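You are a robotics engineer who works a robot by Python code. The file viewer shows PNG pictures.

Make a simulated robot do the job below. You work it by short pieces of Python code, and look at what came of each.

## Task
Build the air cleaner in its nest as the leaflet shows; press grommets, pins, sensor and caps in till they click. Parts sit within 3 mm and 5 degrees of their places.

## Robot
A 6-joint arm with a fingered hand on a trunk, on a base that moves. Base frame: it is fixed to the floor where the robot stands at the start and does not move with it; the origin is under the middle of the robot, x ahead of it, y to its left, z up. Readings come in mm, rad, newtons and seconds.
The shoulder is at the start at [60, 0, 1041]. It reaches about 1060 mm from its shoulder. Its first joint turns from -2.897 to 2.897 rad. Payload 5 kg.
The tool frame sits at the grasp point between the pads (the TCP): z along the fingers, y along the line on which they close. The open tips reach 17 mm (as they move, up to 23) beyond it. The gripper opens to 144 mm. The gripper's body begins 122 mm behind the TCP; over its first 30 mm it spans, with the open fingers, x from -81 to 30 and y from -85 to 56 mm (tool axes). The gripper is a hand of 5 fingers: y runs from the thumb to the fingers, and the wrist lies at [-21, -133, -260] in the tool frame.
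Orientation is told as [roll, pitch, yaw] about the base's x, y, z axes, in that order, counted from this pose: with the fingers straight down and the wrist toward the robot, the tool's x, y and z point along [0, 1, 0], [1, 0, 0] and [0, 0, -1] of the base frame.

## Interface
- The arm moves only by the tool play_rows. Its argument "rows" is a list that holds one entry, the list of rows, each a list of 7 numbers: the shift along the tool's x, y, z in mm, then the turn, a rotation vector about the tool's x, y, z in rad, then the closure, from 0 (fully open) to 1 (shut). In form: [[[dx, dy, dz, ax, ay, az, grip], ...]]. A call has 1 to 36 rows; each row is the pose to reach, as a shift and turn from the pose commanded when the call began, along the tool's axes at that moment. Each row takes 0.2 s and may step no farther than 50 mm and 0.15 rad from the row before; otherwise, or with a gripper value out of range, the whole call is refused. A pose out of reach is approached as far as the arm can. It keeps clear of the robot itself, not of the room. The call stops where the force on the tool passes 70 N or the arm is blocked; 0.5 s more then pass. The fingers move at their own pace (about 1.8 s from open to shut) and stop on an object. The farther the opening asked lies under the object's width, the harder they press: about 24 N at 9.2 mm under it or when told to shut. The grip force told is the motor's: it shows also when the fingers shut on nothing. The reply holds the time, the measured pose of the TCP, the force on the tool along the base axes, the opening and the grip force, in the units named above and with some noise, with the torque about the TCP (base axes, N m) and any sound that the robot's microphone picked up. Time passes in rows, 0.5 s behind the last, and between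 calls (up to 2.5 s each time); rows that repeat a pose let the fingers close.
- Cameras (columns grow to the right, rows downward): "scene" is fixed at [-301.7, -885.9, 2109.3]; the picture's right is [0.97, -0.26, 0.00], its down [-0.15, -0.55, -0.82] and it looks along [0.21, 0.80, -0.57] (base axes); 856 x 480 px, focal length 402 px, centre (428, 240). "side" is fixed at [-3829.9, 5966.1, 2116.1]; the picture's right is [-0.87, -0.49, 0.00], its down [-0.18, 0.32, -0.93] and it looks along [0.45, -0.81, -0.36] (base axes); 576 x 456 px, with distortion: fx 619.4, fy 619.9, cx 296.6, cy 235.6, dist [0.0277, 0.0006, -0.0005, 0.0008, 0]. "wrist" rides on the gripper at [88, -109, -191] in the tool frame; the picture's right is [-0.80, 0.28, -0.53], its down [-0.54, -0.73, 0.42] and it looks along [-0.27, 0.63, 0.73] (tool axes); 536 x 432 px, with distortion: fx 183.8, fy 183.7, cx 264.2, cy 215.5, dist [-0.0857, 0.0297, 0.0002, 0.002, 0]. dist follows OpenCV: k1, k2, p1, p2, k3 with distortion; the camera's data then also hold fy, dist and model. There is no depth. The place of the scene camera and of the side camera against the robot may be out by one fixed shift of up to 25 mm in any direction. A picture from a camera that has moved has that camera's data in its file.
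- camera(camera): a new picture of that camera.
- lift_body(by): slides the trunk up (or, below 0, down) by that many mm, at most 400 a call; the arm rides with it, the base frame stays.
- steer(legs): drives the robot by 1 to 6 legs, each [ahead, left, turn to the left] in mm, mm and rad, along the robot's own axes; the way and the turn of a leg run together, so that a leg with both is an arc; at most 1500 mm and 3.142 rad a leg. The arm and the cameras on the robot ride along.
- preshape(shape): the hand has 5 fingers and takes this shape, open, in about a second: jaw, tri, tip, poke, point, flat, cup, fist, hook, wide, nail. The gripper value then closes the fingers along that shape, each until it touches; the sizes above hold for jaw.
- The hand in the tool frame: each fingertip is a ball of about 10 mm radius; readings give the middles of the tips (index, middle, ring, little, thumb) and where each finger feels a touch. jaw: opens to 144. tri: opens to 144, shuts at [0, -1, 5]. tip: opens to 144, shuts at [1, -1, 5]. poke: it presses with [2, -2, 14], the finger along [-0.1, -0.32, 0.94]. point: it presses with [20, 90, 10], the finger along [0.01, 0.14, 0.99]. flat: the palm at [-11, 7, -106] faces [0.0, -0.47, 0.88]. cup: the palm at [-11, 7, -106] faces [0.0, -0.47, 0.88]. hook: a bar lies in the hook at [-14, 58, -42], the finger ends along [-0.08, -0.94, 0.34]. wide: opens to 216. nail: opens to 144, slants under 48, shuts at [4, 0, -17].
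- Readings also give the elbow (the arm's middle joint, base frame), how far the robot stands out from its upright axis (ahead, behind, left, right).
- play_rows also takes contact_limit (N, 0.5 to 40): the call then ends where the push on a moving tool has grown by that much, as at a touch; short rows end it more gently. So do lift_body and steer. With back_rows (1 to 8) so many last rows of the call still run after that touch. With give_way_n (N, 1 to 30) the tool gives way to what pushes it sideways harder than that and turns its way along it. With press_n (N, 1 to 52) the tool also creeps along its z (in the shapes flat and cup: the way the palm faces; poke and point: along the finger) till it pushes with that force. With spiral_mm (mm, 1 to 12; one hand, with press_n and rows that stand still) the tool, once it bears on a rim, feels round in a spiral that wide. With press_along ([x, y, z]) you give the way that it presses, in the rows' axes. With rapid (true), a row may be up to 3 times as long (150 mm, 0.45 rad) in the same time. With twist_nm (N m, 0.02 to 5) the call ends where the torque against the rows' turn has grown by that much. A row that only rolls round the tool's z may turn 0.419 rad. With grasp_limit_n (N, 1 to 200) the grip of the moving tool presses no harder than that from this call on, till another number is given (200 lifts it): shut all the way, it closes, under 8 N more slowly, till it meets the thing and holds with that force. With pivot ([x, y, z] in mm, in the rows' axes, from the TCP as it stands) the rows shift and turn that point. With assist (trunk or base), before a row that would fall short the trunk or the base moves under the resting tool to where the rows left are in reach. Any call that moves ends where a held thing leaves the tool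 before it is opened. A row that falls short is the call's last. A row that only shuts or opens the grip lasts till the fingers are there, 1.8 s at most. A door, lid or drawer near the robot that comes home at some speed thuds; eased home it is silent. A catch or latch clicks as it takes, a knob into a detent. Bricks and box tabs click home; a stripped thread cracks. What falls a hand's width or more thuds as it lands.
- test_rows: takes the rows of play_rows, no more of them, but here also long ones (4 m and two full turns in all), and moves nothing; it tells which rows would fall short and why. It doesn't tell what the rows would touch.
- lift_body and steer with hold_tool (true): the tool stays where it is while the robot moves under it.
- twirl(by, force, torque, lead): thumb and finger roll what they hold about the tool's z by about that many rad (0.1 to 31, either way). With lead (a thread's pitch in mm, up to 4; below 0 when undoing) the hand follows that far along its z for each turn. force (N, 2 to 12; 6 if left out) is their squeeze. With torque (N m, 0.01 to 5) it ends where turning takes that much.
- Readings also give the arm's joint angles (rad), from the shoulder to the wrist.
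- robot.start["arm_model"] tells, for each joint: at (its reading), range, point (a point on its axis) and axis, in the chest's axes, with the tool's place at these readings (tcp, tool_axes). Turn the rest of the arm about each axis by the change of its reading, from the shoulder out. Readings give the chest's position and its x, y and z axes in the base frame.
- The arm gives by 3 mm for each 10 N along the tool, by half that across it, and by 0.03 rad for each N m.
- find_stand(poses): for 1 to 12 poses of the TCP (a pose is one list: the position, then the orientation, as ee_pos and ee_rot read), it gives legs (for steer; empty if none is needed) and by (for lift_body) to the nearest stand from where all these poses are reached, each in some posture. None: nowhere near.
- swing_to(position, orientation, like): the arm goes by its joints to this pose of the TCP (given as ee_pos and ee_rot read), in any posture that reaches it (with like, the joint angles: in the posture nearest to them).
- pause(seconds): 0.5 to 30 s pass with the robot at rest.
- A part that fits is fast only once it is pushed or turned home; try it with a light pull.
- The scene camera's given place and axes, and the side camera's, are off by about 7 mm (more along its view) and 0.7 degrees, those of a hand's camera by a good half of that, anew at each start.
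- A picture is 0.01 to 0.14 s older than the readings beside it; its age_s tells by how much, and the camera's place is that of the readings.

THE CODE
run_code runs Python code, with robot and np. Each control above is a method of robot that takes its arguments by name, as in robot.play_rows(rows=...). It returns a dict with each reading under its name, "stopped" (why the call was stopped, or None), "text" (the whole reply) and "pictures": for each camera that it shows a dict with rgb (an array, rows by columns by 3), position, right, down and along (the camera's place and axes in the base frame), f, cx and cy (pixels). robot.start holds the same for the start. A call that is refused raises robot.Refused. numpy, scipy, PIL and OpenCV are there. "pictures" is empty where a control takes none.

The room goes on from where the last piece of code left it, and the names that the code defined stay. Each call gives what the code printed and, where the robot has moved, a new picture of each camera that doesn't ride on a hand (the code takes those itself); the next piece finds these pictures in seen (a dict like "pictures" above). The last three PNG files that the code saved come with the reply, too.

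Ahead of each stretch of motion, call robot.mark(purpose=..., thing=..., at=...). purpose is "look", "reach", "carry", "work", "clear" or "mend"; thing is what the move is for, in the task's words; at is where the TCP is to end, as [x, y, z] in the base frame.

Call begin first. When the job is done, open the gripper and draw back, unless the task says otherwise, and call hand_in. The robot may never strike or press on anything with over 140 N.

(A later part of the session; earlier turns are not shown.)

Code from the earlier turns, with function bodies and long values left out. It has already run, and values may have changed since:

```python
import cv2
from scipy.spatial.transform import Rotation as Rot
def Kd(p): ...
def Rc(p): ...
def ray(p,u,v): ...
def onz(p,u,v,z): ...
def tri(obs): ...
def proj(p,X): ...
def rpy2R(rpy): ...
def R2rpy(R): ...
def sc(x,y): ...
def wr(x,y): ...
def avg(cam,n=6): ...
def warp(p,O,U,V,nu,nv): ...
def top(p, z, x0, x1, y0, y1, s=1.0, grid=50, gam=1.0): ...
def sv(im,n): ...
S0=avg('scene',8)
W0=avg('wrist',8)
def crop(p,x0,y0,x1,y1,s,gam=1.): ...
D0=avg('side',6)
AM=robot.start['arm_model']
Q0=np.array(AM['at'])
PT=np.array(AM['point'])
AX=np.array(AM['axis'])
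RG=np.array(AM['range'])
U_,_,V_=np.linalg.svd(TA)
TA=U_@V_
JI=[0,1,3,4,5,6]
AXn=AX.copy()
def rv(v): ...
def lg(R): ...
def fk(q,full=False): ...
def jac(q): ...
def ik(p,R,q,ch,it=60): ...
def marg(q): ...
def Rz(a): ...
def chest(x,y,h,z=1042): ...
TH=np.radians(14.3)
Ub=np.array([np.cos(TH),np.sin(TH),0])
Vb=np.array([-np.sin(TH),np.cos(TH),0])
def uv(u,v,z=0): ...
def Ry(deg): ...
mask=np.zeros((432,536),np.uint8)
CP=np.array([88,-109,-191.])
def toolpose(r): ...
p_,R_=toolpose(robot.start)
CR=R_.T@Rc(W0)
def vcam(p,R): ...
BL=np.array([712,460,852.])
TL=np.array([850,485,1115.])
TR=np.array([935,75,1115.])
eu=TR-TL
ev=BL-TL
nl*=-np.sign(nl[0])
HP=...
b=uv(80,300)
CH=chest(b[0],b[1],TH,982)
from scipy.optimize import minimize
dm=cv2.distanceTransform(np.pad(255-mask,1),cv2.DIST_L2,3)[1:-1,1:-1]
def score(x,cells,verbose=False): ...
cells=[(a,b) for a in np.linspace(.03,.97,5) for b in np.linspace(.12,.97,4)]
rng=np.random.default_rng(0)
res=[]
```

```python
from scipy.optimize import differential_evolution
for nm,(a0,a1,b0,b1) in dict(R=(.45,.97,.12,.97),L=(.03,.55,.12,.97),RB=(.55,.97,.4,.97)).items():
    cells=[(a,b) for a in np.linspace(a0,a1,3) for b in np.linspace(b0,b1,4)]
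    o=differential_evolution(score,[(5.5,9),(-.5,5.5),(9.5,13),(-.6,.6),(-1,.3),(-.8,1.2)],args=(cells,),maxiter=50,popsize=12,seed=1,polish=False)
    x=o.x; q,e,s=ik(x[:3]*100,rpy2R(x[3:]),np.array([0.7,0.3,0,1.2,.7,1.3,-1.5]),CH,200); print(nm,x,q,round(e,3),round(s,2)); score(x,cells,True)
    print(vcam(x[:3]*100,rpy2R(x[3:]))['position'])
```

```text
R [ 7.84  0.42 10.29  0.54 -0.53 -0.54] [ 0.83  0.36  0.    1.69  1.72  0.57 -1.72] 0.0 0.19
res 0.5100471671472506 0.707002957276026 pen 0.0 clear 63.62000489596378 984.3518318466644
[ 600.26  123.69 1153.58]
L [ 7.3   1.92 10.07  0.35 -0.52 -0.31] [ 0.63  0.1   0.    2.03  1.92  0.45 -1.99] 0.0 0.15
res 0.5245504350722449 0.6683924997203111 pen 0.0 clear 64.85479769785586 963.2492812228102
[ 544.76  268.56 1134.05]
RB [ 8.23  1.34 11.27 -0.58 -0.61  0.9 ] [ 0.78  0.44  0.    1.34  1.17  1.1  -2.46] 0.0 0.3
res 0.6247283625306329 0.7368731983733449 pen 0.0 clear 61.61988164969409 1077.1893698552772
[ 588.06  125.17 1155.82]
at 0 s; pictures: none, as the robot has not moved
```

```python
from scipy.spatial.transform import Slerp
LAST=dict(robot.start); LOG=[]
def upd(r,show=True):
    global LAST
    LAST=r
    if show:
        p,R=toolpose(r)
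        extra=[l for l in r['text'].split('\n') if not l.split(':')[0] in ('time_s','ee_pos','ee_rot','wrist_force','ft_torque','width','gripper_force','shape','fingertips','joint angles','elbow','trunk travel left (down, up)','robot x, y, heading','stands out','chest position','chest axes')]
        print('t',r['time_s'],'p',p,'rpy',np.degrees(r['ee_rot']),'F',r['wrist_force'],'w',r['width'],'gf',r['gripper_force'],'stop',r['stopped'],'|',' / '.join(extra))
    return r
def curch(): return np.array(LAST['chest position'],float),np.array(LAST['chest axes'],float).T
G=0.
def plan(wps,v=45.,w=.135,rad=60.,start=None,ease=True):
    p0,R0_=start if start is not None else toolpose(LAST)
    P=[p0];Rs=[R0_];Gs=[G]
    for wp in wps:
        P.append(np.array(wp[0],float));Rs.append(Rs[-1] if len(wp)<2 or wp[1] is None else wp[1]);Gs.append(Gs[-1] if len(wp)<3 or wp[2] is None else wp[2])
    n=len(P)-1; L=[max(np.linalg.norm(P[i+1]-P[i]),1e-6) for i in range(n)]
    sl=Slerp(np.arange(n+1),Rot.from_matrix(np.array(Rs)))
    lin=lambda t:np.array([np.interp(t,np.arange(n+1),np.array(P)[:,k]) for k in range(3)]).T
    T=np.linspace(0,n,200*n+1); X=lin(T)
    for i in range(1,n):
        a=min(rad/L[i-1],.5);b=min(rad/L[i],.5);A=lin(i-a);B=lin(i+b)
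        m=(T>i-a)&(T<i+b); s=np.where(T[m]<i,.5*(T[m]-i+a)/a,.5+.5*(T[m]-i)/b)[:,None]
        X[m]=(1-s)**2*A+2*s*(1-s)*P[i]+s*s*B
    RR=sl(T); g=np.interp(T,np.arange(n+1),Gs)
    d=np.maximum.reduce([np.linalg.norm(np.diff(X,axis=0),axis=1)/v,(RR[1:]*RR[:-1].inv()).magnitude()/w,np.abs(np.diff(g))/.14])+1e-9
    S=np.r_[0,np.cumsum(d)]
    N=1
    while True:
        k=np.arange(1,N+1); sp=np.minimum(1,np.minimum(k/2.,(N+1-k)/3.)) if ease else np.ones(N)
        if sp.sum()>=S[-1]: break
        N+=1
    tt=np.clip(np.interp(np.cumsum(sp)/sp.sum()*S[-1],S,T),0,n)
    return [(np.array([np.interp(t,T,X[:,k]) for k in range(3)]),sl(t).as_matrix(),float(np.interp(t,T,g))) for t in tt]
def torows(seq,base=None):
    p0,R0_=base if base is not None else toolpose(LAST)
    return [[*map(float,R0_.T@(p-p0)),*map(float,lg(R0_.T@R)),float(np.clip(g,0,1))] for p,R,g in seq]
def check(seq,q=None,ch=None):
    q=np.array(LAST['joint angles']) if q is None else q; ch=ch or curch(); out=[]
    for p,R,g in seq:
        q2,e,s=ik(p,R,q,ch); out.append((e,s,marg(q2),np.abs(q2-q).max())); q=q2
    o=np.array(out); print('rows',len(seq),'maxerr %.4f minsv %.2f minmarg %.2f maxdq %.2f'%(o[:,0].max(),o[:,1].min(),o[:,2].min(),o[:,3].max()),'qend',q)
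    return o[:,0].max()<2e-3 and o[:,2].min()>0.01, q
def go(wps,force=False,v=45.,w=.135,rad=60.,ease=True,**kw):
    global G
    seq=plan(wps,v,w,rad,ease=ease); ok,_=check(seq)
    if not ok and not force: raise RuntimeError('path not ok')
    base=None
    for i in range(0,len(seq),36):
        part=seq[i:i+36]; r=upd(robot.play_rows(rows=[torows(part,base)],**kw)); G=part[-1][2]; base=part[-1][:2]
        if r['stopped']: break
    return r
def rows(rs,**kw):
    global G
    r=upd(robot.play_rows(rows=[[list(map(float,x)) for x in rs]],**kw)); G=float(rs[-1][6]); return r
PICS={}
def snap(name,n=10):
    q=avg('wrist',n); q['state']={k:v for k,v in LAST.items() if k not in('pictures','text')}; PICS[name]=q; return q
PICS['w0']=W0; W0['state']={k:v for k,v in robot.start.items() if k not in('pictures','text')}
robot.mark(purpose='reach',thing='stand in front of the nest',at=[31,731,1100])
r=upd(robot.steer(legs=[[42,308,0.245]])); print(r['text'])
```

```text
t 2.1 p [  35.5  727.2 1100.8] rpy [ 0.    0.   13.87] F [0.1, -0.3, 0.4] w 143.5 gf 0.0 stop None | 
time_s: 2.1
ee_pos: [35.5, 727.2, 1100.8]
ee_rot: [0.0, 0.0, 0.242]
wrist_force: [0.1, -0.3, 0.4]
ft_torque: [0.03, 0.01, 0.05]
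width: 143.5
gripper_force: 0.0
shape: jaw
fingertips: [[8.5, 80.8, 6.0], [-16.2, 81.9, 6.4], [-39.1, 82.6, 0.9], [-60.5, 79.8, -26.4], [0.8, -83.1, 1.9]]
joint angles: [-1.733, -0.187, 0.0, 1.936, -1.222, 1.85, 1.222]
elbow: [73.3, 295.2, 1394.8]
trunk travel left (down, up): [-450.0, 140.0]
robot x, y, heading: [4.3, 305.0, 0.245]
stands out: [319.0, 319.0, 505.0, 319.0]
chest position: [4.4, 308.8, 1040.3]
chest axes: [[0.9706, 0.2406, 0.0005], [-0.2406, 0.9706, -0.0008], [-0.0007, 0.0007, 1.0]]
at 2 s; pictures: scene, side
```

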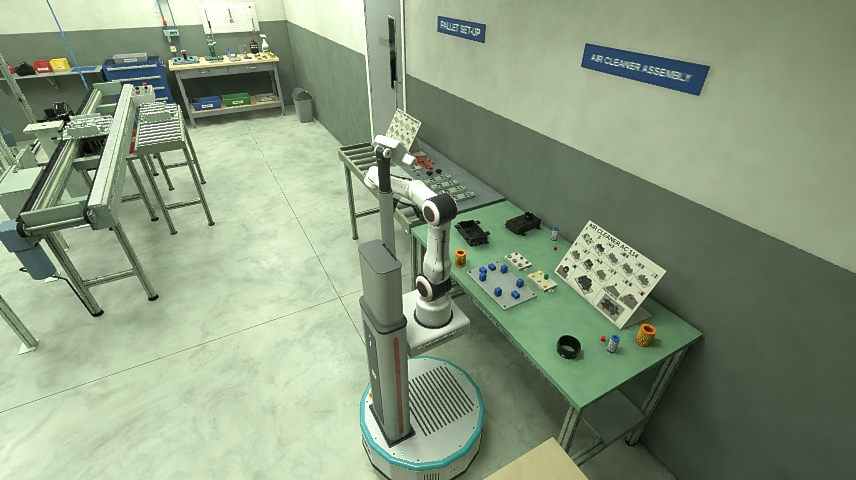

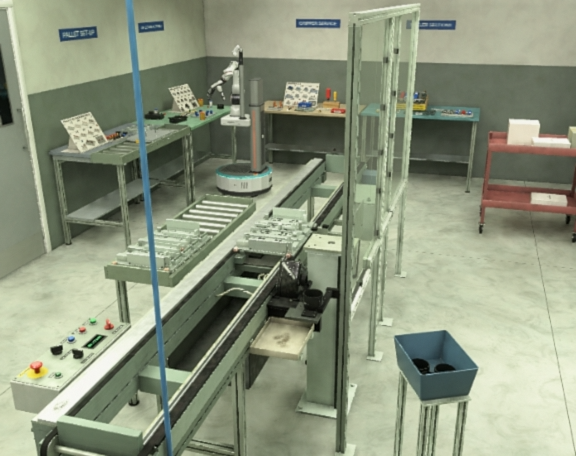

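```python
S1=avg('scene',12); W1=snap('w1')
sv(crop(S1,445,200,585,325,10,.7),'a.png')
sv(crop(W1,0,0,536,432,2.5,.7),'b.png')
print(W1['position'],toolpose(LAST)[1].T@(W1['position']-toolpose(LAST)[0]))
```

```text
[ -91.7  786.9 1292.6] [  88.44 -109.19 -191.8 ]
at 2 s; pictures: a.png, b.png
```

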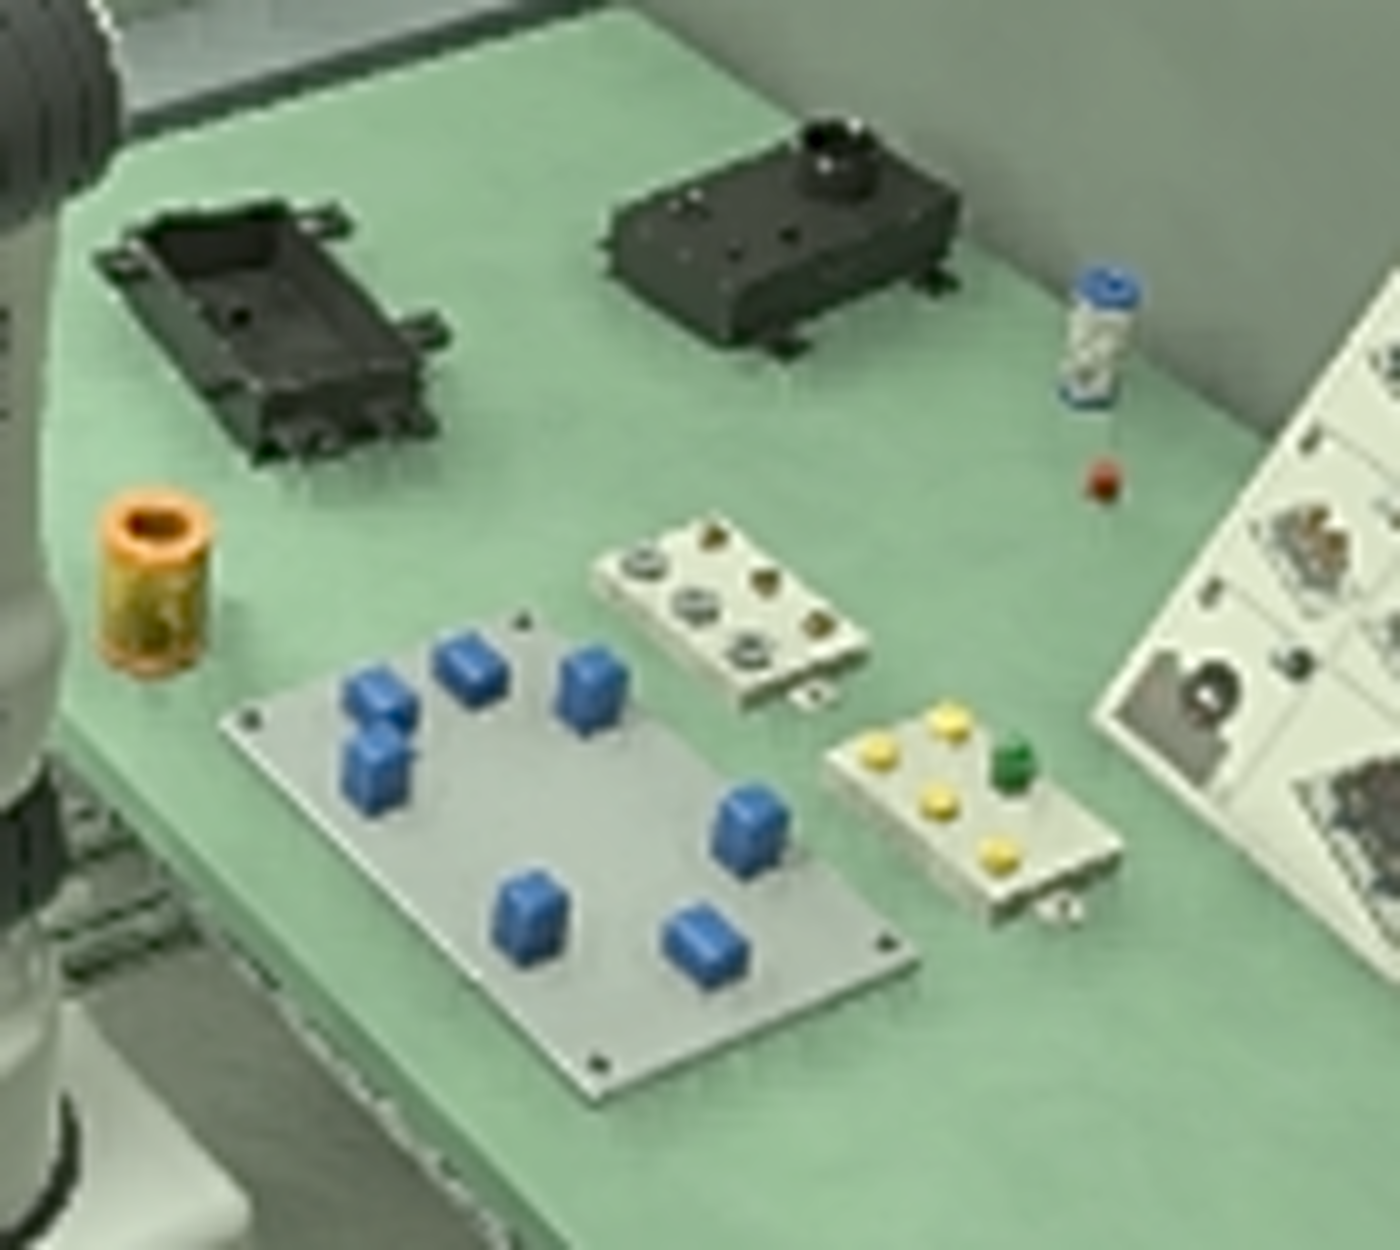

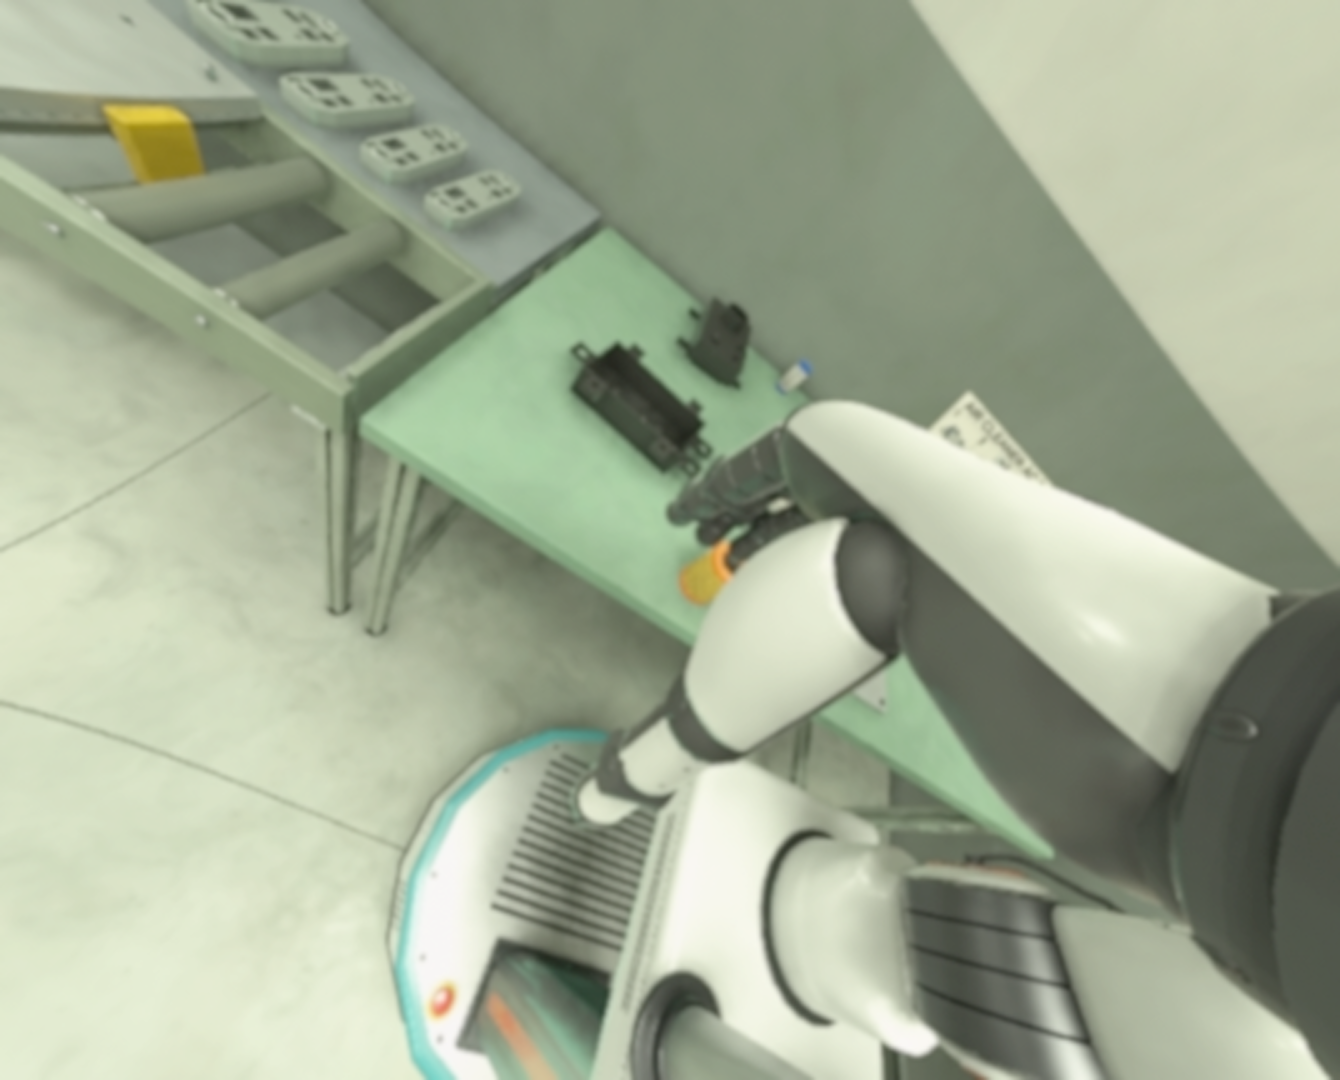

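```python
robot.mark(purpose='look',thing='leaflet',at=[730,192,1007])
r=go([([400,640,1100],Ry(10)),([580,270,1010],rpy2R([0.1,-0.1,-0.1]))],rad=250)
W2=snap('w2'); sv(crop(W2,0,0,536,432,2.5,.8),'a.png')
```

```text
rows 19 maxerr 0.0001 minsv 0.17 minmarg 0.29 maxdq 0.18 qend [ 0.47 -0.17  0.    2.19  0.3   0.48 -0.55]
t 6.3 p [ 581.1  269.3 1009.5] rpy [ 6.02 -5.39 -5.56] F [0.0, -0.1, 0.3] w 143.8 gf 0.1 stop None | joints allow a turn about the tool's z of: [0.0, 0.0]
at 6 s; pictures: scene, side, a.png
```

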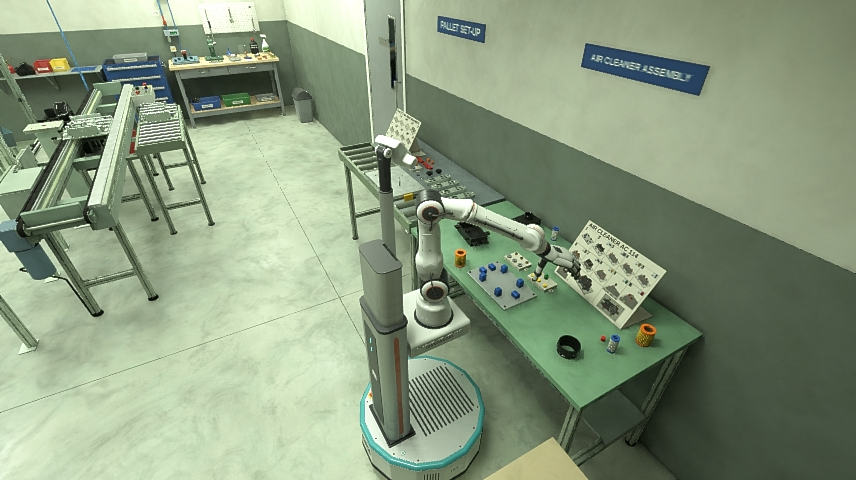

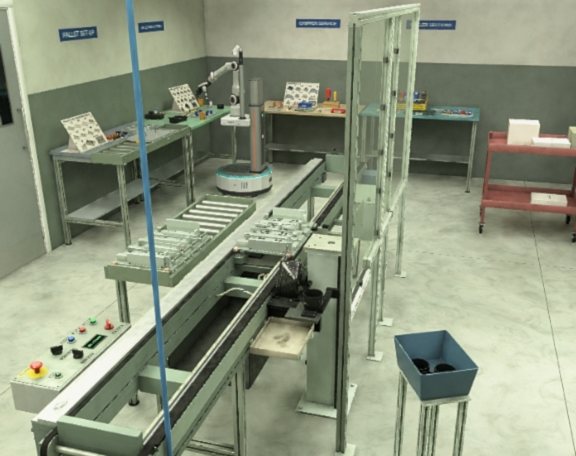

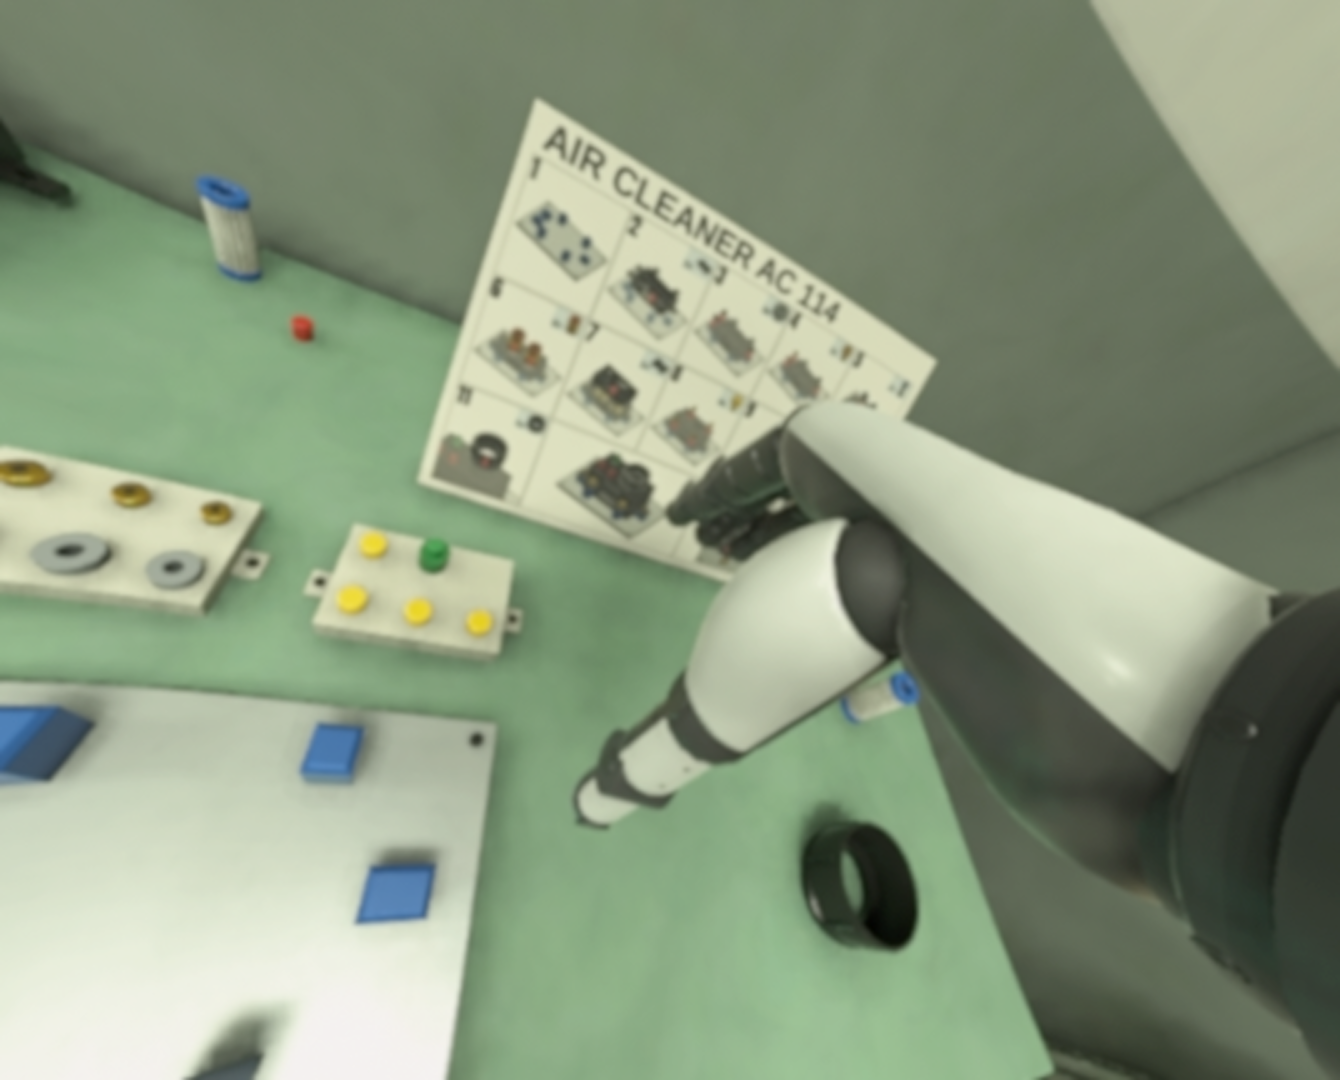

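```python
def o(p,x,y,s=2.5,x0=0,y0=0): return (p,x0+(x+.5)/s-.5,y0+(y+.5)/s-.5)
print('TL',*tri([o(W2,537,98),wr(610,145),o(W1,969,391),sc(848,250)]))
print('TR',*tri([o(W2,938,361),wr(745,272),sc(1233,507)]))
print('BL',*tri([o(W2,418,483),wr(525,283),sc(672,510)]))
print('TL',*tri([o(W2,537,98),wr(610,145),o(W1,969,391)]))
print('TR',*tri([o(W2,938,361),wr(745,272)]))
print('BL',*tri([o(W2,418,483),wr(525,283)]))
print('BR',onz(*sc(1003,795),850))
print('nest hole',*tri([o(W2,476,740),o(W0,1235,828,5,30,20)]))
print('tray tab',*tri([o(W2,320,581),o(W0,1103,674,5,30,20)]))
print('red',*tri([o(W2,303,328),o(W0,1042,430,5,30,20)]))
```

```text
TL [ 860.74  486.21 1116.47] [9.73 3.35 9.36 9.59]
TR [ 930.12   74.48 1115.39] [5.28 6.44 9.17]
BL [712.57 456.59 860.03] [ 9.11  9.4  14.35]
TL [ 892.4   485.93 1112.95] [0.48 0.55 0.21]
TR [ 874.65  105.98 1129.38] [0.38 0.38]
BL [729.35 458.56 854.89] [4.53 4.53]
BR [778.48  44.46 850.  ]
nest hole [546.01 326.46 862.41] [3.31 3.31]
tray tab [613.89 470.11 849.62] [2.34 2.34]
red [842.03 634.89 852.76] [2.04 2.04]
at 6 s; pictures: none, as the robot has not moved
```

```python
r=go([([745,195,1007],rpy2R([0.35,-0.52,-0.31]))])
W3=snap('w3',16); sv(crop(W3,0,0,536,432,2.5,.9),'a.png')
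```

```text
rows 6 maxerr 0.0000 minsv 0.11 minmarg 0.38 maxdq 0.57 qend [ 0.6   0.21  0.    2.05  2.19  0.52 -2.31]
t 8.9 p [ 744.2  197.5 1009.4] rpy [ 19.71 -30.42 -17.88] F [0.3, 0.4, -0.5] w 143.8 gf 0.1 stop None | joints allow a turn about the tool's z of: [0.175, -1.571]
at 9 s; pictures: scene, side, a.png
```

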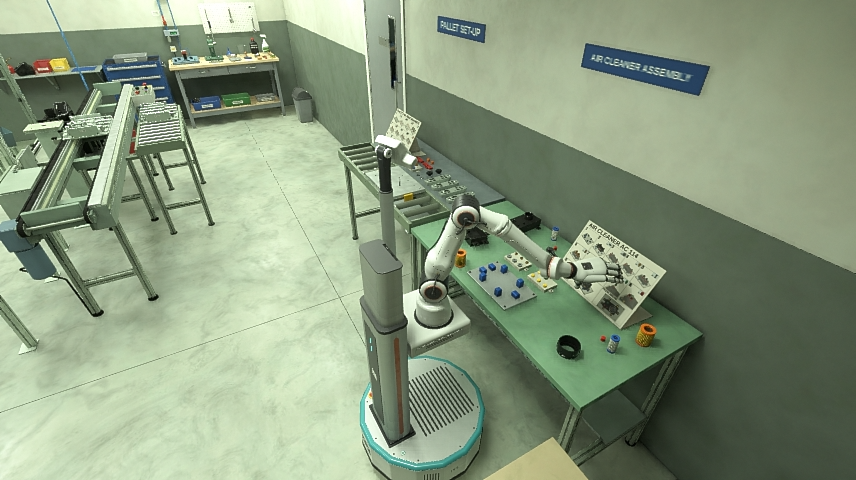

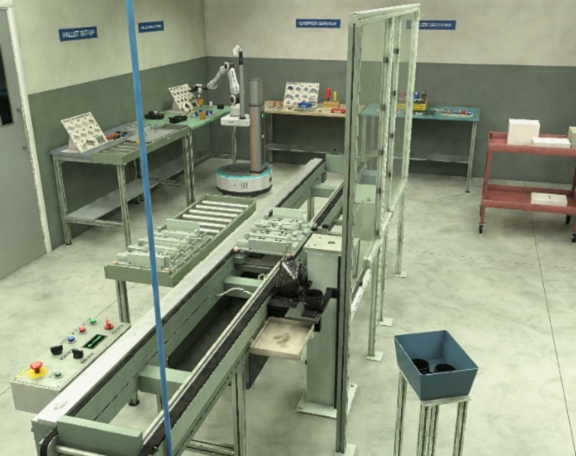

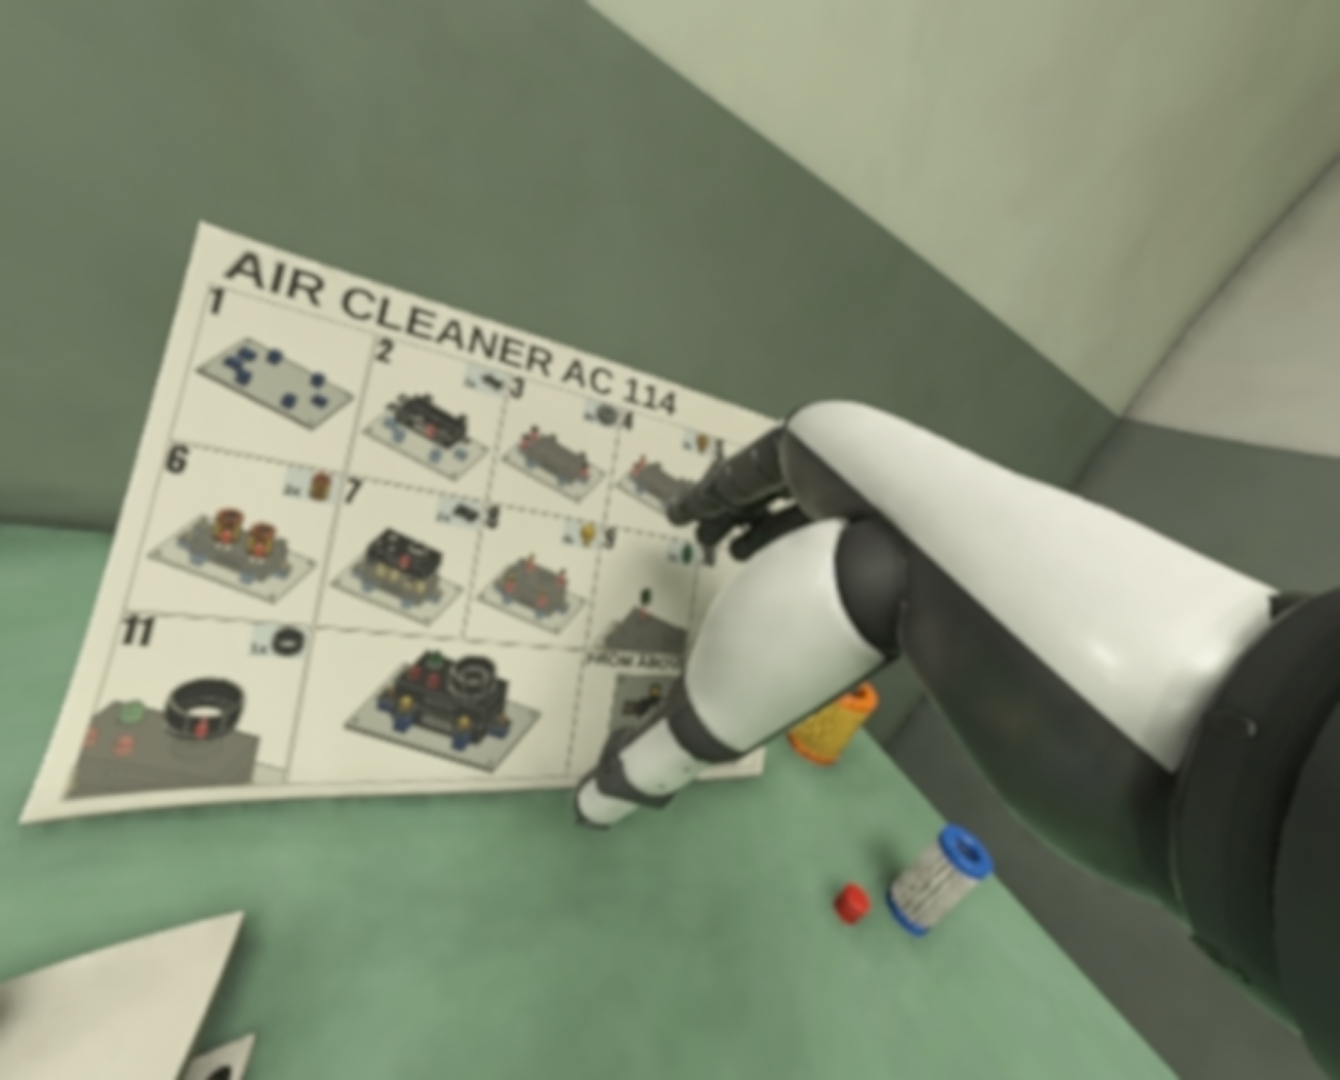

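```python
TL,e1=tri([o(W2,537,98),wr(610,145),o(W1,969,391),o(W3,201,220)]);BL,e2=tri([o(W2,418,483),wr(525,283),o(W3,19,823)]);print(TL,e1,BL,e2)
BR=onz(*o(W3,763,773),BL[2]);print(BR,np.linalg.norm(BR-BL),np.linalg.norm(TL-BL))
def avgf(cam,n):
    ps=[robot.camera(camera=cam)['pictures'][cam] for i in range(n)]
    q=dict(ps[-1]); q['f32']=np.mean([x['rgb'].astype(np.float32) for x in ps],0); q['rgb']=q['f32'].round().astype(np.uint8)
    for k in ('position','right','down','along'): q[k]=np.mean([x[k] for x in ps],0)
    q['sd']=np.std([x['rgb'].astype(np.float32) for x in ps],0).mean()
    return q
def sharp(p,sig=1.1,k=.004):
    im=p.get('f32',p['rgb']).astype(np.float32); im=np.pad(im,((16,16),(16,16),(0,0)),mode='reflect')
    fy=np.fft.fftfreq(im.shape[0])[:,None];fx=np.fft.fftfreq(im.shape[1])[None]
    H=np.exp(-2*np.pi**2*sig**2*(fx**2+fy**2)); Wn=H/(H*H+k)*(1+k)
    out=np.real(np.fft.ifft2(np.fft.fft2(im,axes=(0,1))*Wn[...,None],axes=(0,1)))[16:-16,16:-16]
    q=dict(p); q['rgb']=np.clip(out,0,255).astype(np.uint8); return q
def snap(name,n=16):
    q=avgf('wrist',n); q['state']={k:v for k,v in LAST.items() if k not in('pictures','text')}; q=sharp(q); PICS[name]=q; return q
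W3=snap('w3',30); print(W3['sd'])
eu=BR-BL; ev=BL-TL; eun=eu/np.linalg.norm(eu); evn=ev/np.linalg.norm(ev)
s=5; sv(warp(W3,TL,eun/s,evn/s,330*s,305*s),'a.png')
```

```text
[ 888.14  486.19 1114.52] [1.79 0.69 1.45 2.42] [730.88 457.91 852.26] [3.23 5.91 2.69]
[802.17  30.64 852.26] 433.1698683079536 307.0980880558661
5.7653103
at 9 s; pictures: a.png
```

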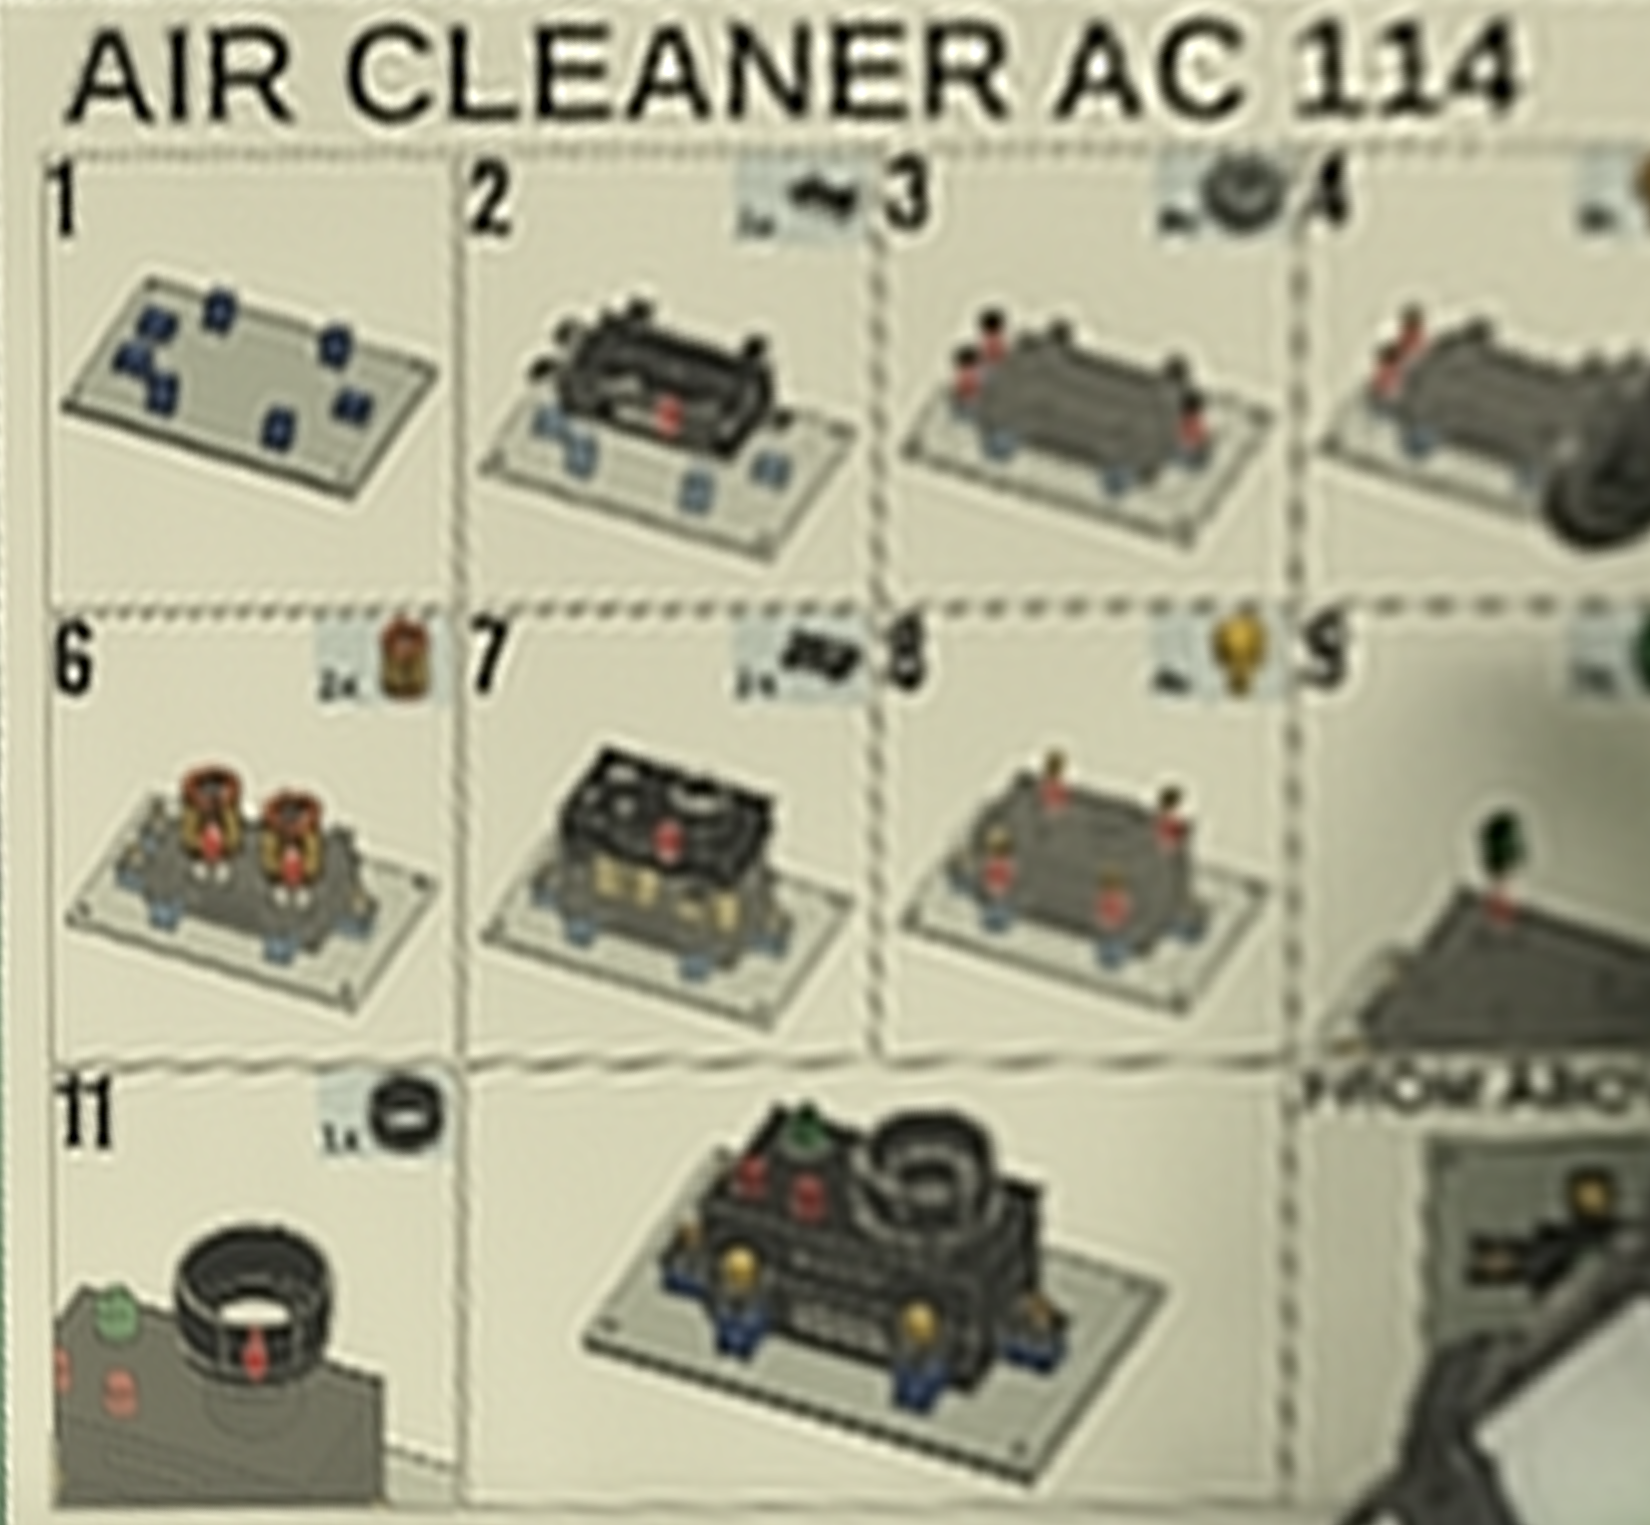

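```python
nl=np.cross(evn,eun); nl/=np.linalg.norm(nl); nl*=-np.sign(nl[0])
p,R=toolpose(LAST); pt=p+eun*205-nl*12+np.array([0,0,8])
H=HP@R.T+pt; print(((H-TL)@nl).round(),H[:,2].round())
robot.mark(purpose='look',thing='leaflet',at=pt.tolist())
r=go([(pt,R)])
W4=snap('w4',30); s=6; sv(warp(W4,TL+eun*165+evn*25,eun/s,evn/s,270*s,280*s),'a.png'); sv(crop(W4,0,0,536,432,2.5,.9),'b.png')
```

```text
[ 62.  63.  70.  98. 129. 108. 125. 186. 195. 309. 391. 187.] [1051. 1043. 1042. 1056.  967. 1103. 1085. 1144. 1113. 1137. 1149. 1017.]
rows 7 maxerr 0.0000 minsv 0.18 minmarg 0.53 maxdq 0.14 qend [ 0.89  0.53  0.    1.58  1.57  0.69 -1.89]
t 11.4 p [ 787.6   -6.2 1011.9] rpy [ 19.65 -30.19 -17.76] F [0.3, -0.2, -0.5] w 143.8 gf 0.1 stop None | joints allow a turn about the tool's z of: [0.524, -1.396]
at 11 s; pictures: scene, side, a.png, b.png
```

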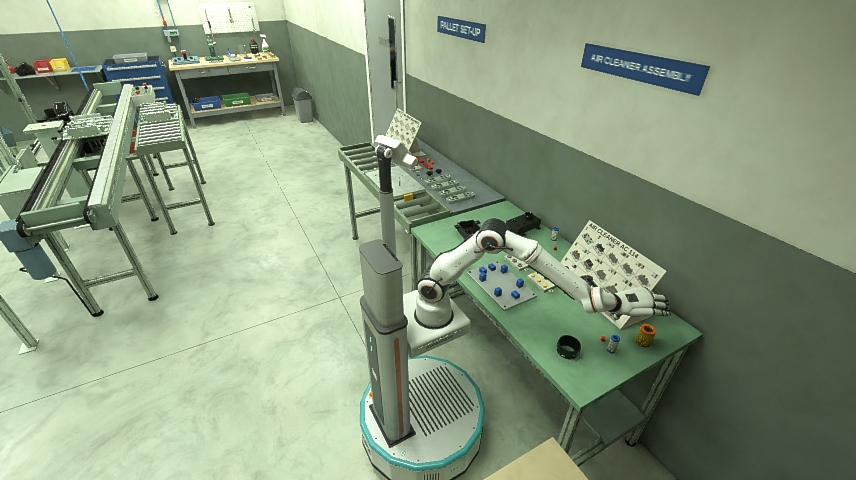

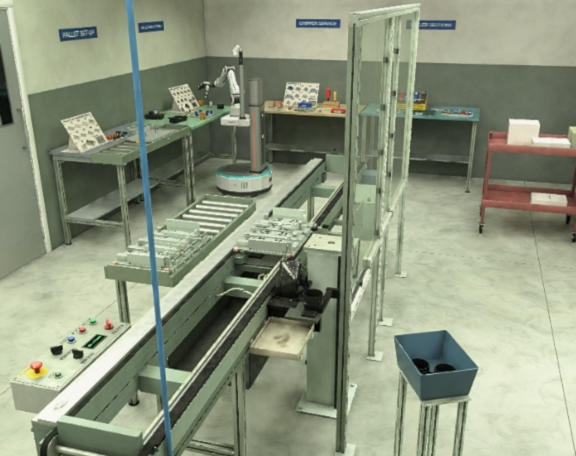

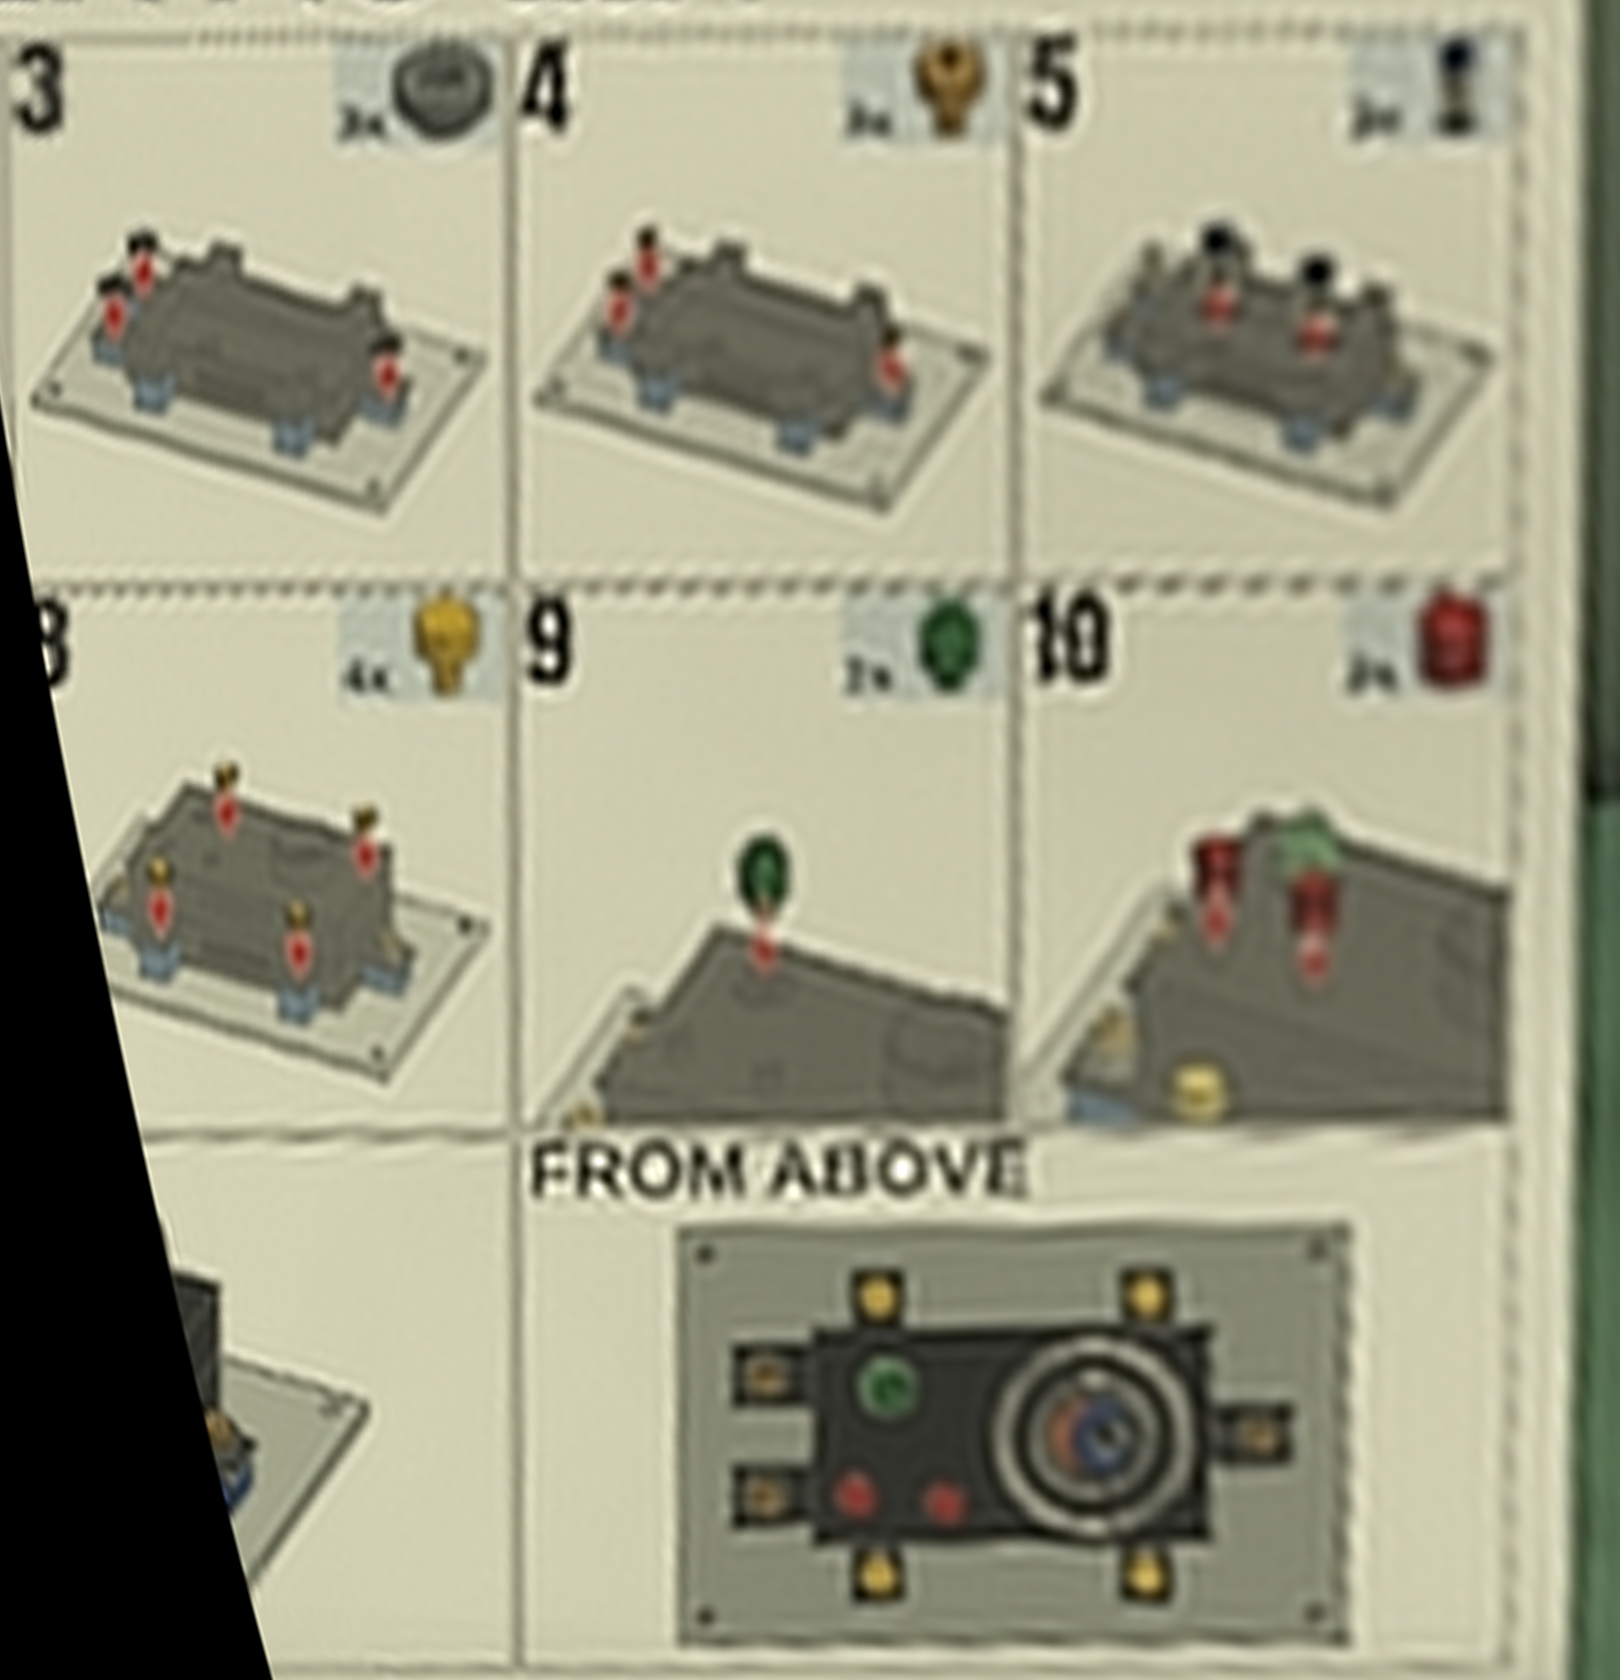

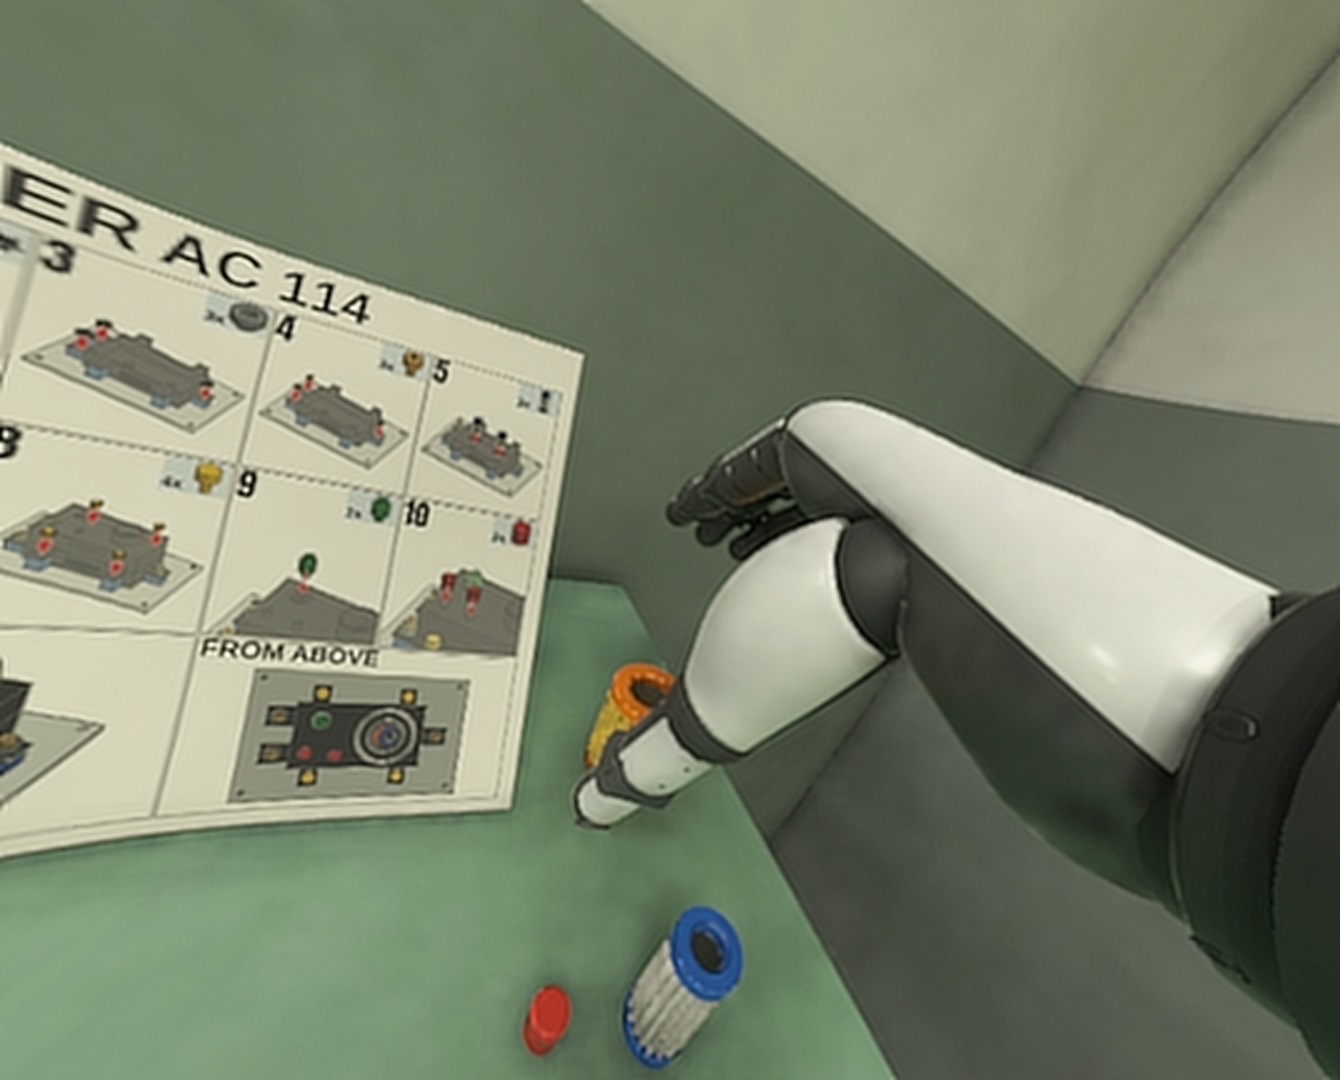

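```python
W4=snap('w4',80); W4s=sharp(W4,1.1,.0015)
s=12; TV=warp(W4s,TL+eun*272+evn*223,eun/s,evn/s,124*s,80*s); sv((255*(TV/255.)**.7).astype(np.uint8),'a.png')
s=14
ims=[warp(W4s,TL+eun*(165+x/6)+evn*(25+y/6),eun/s,evn/s,26*s,26*s) for x,y in [(365,15),(870,15),(1380,15),(365,565),(870,565),(1380,565),(685,800),(1190,790)]]
sv(np.vstack([np.hstack(ims[:4]),np.hstack(ims[4:])]),'b.png')
W3s=sharp(W3,1.1,.003); s=9; im=warp(W3s,TL+eun*10+evn*210,eun/s,evn/s,230*s,92*s); sv((255*(im/255.)**.7).astype(np.uint8),'c.png')
```

```text
at 11 s; pictures: a.png, b.png
```

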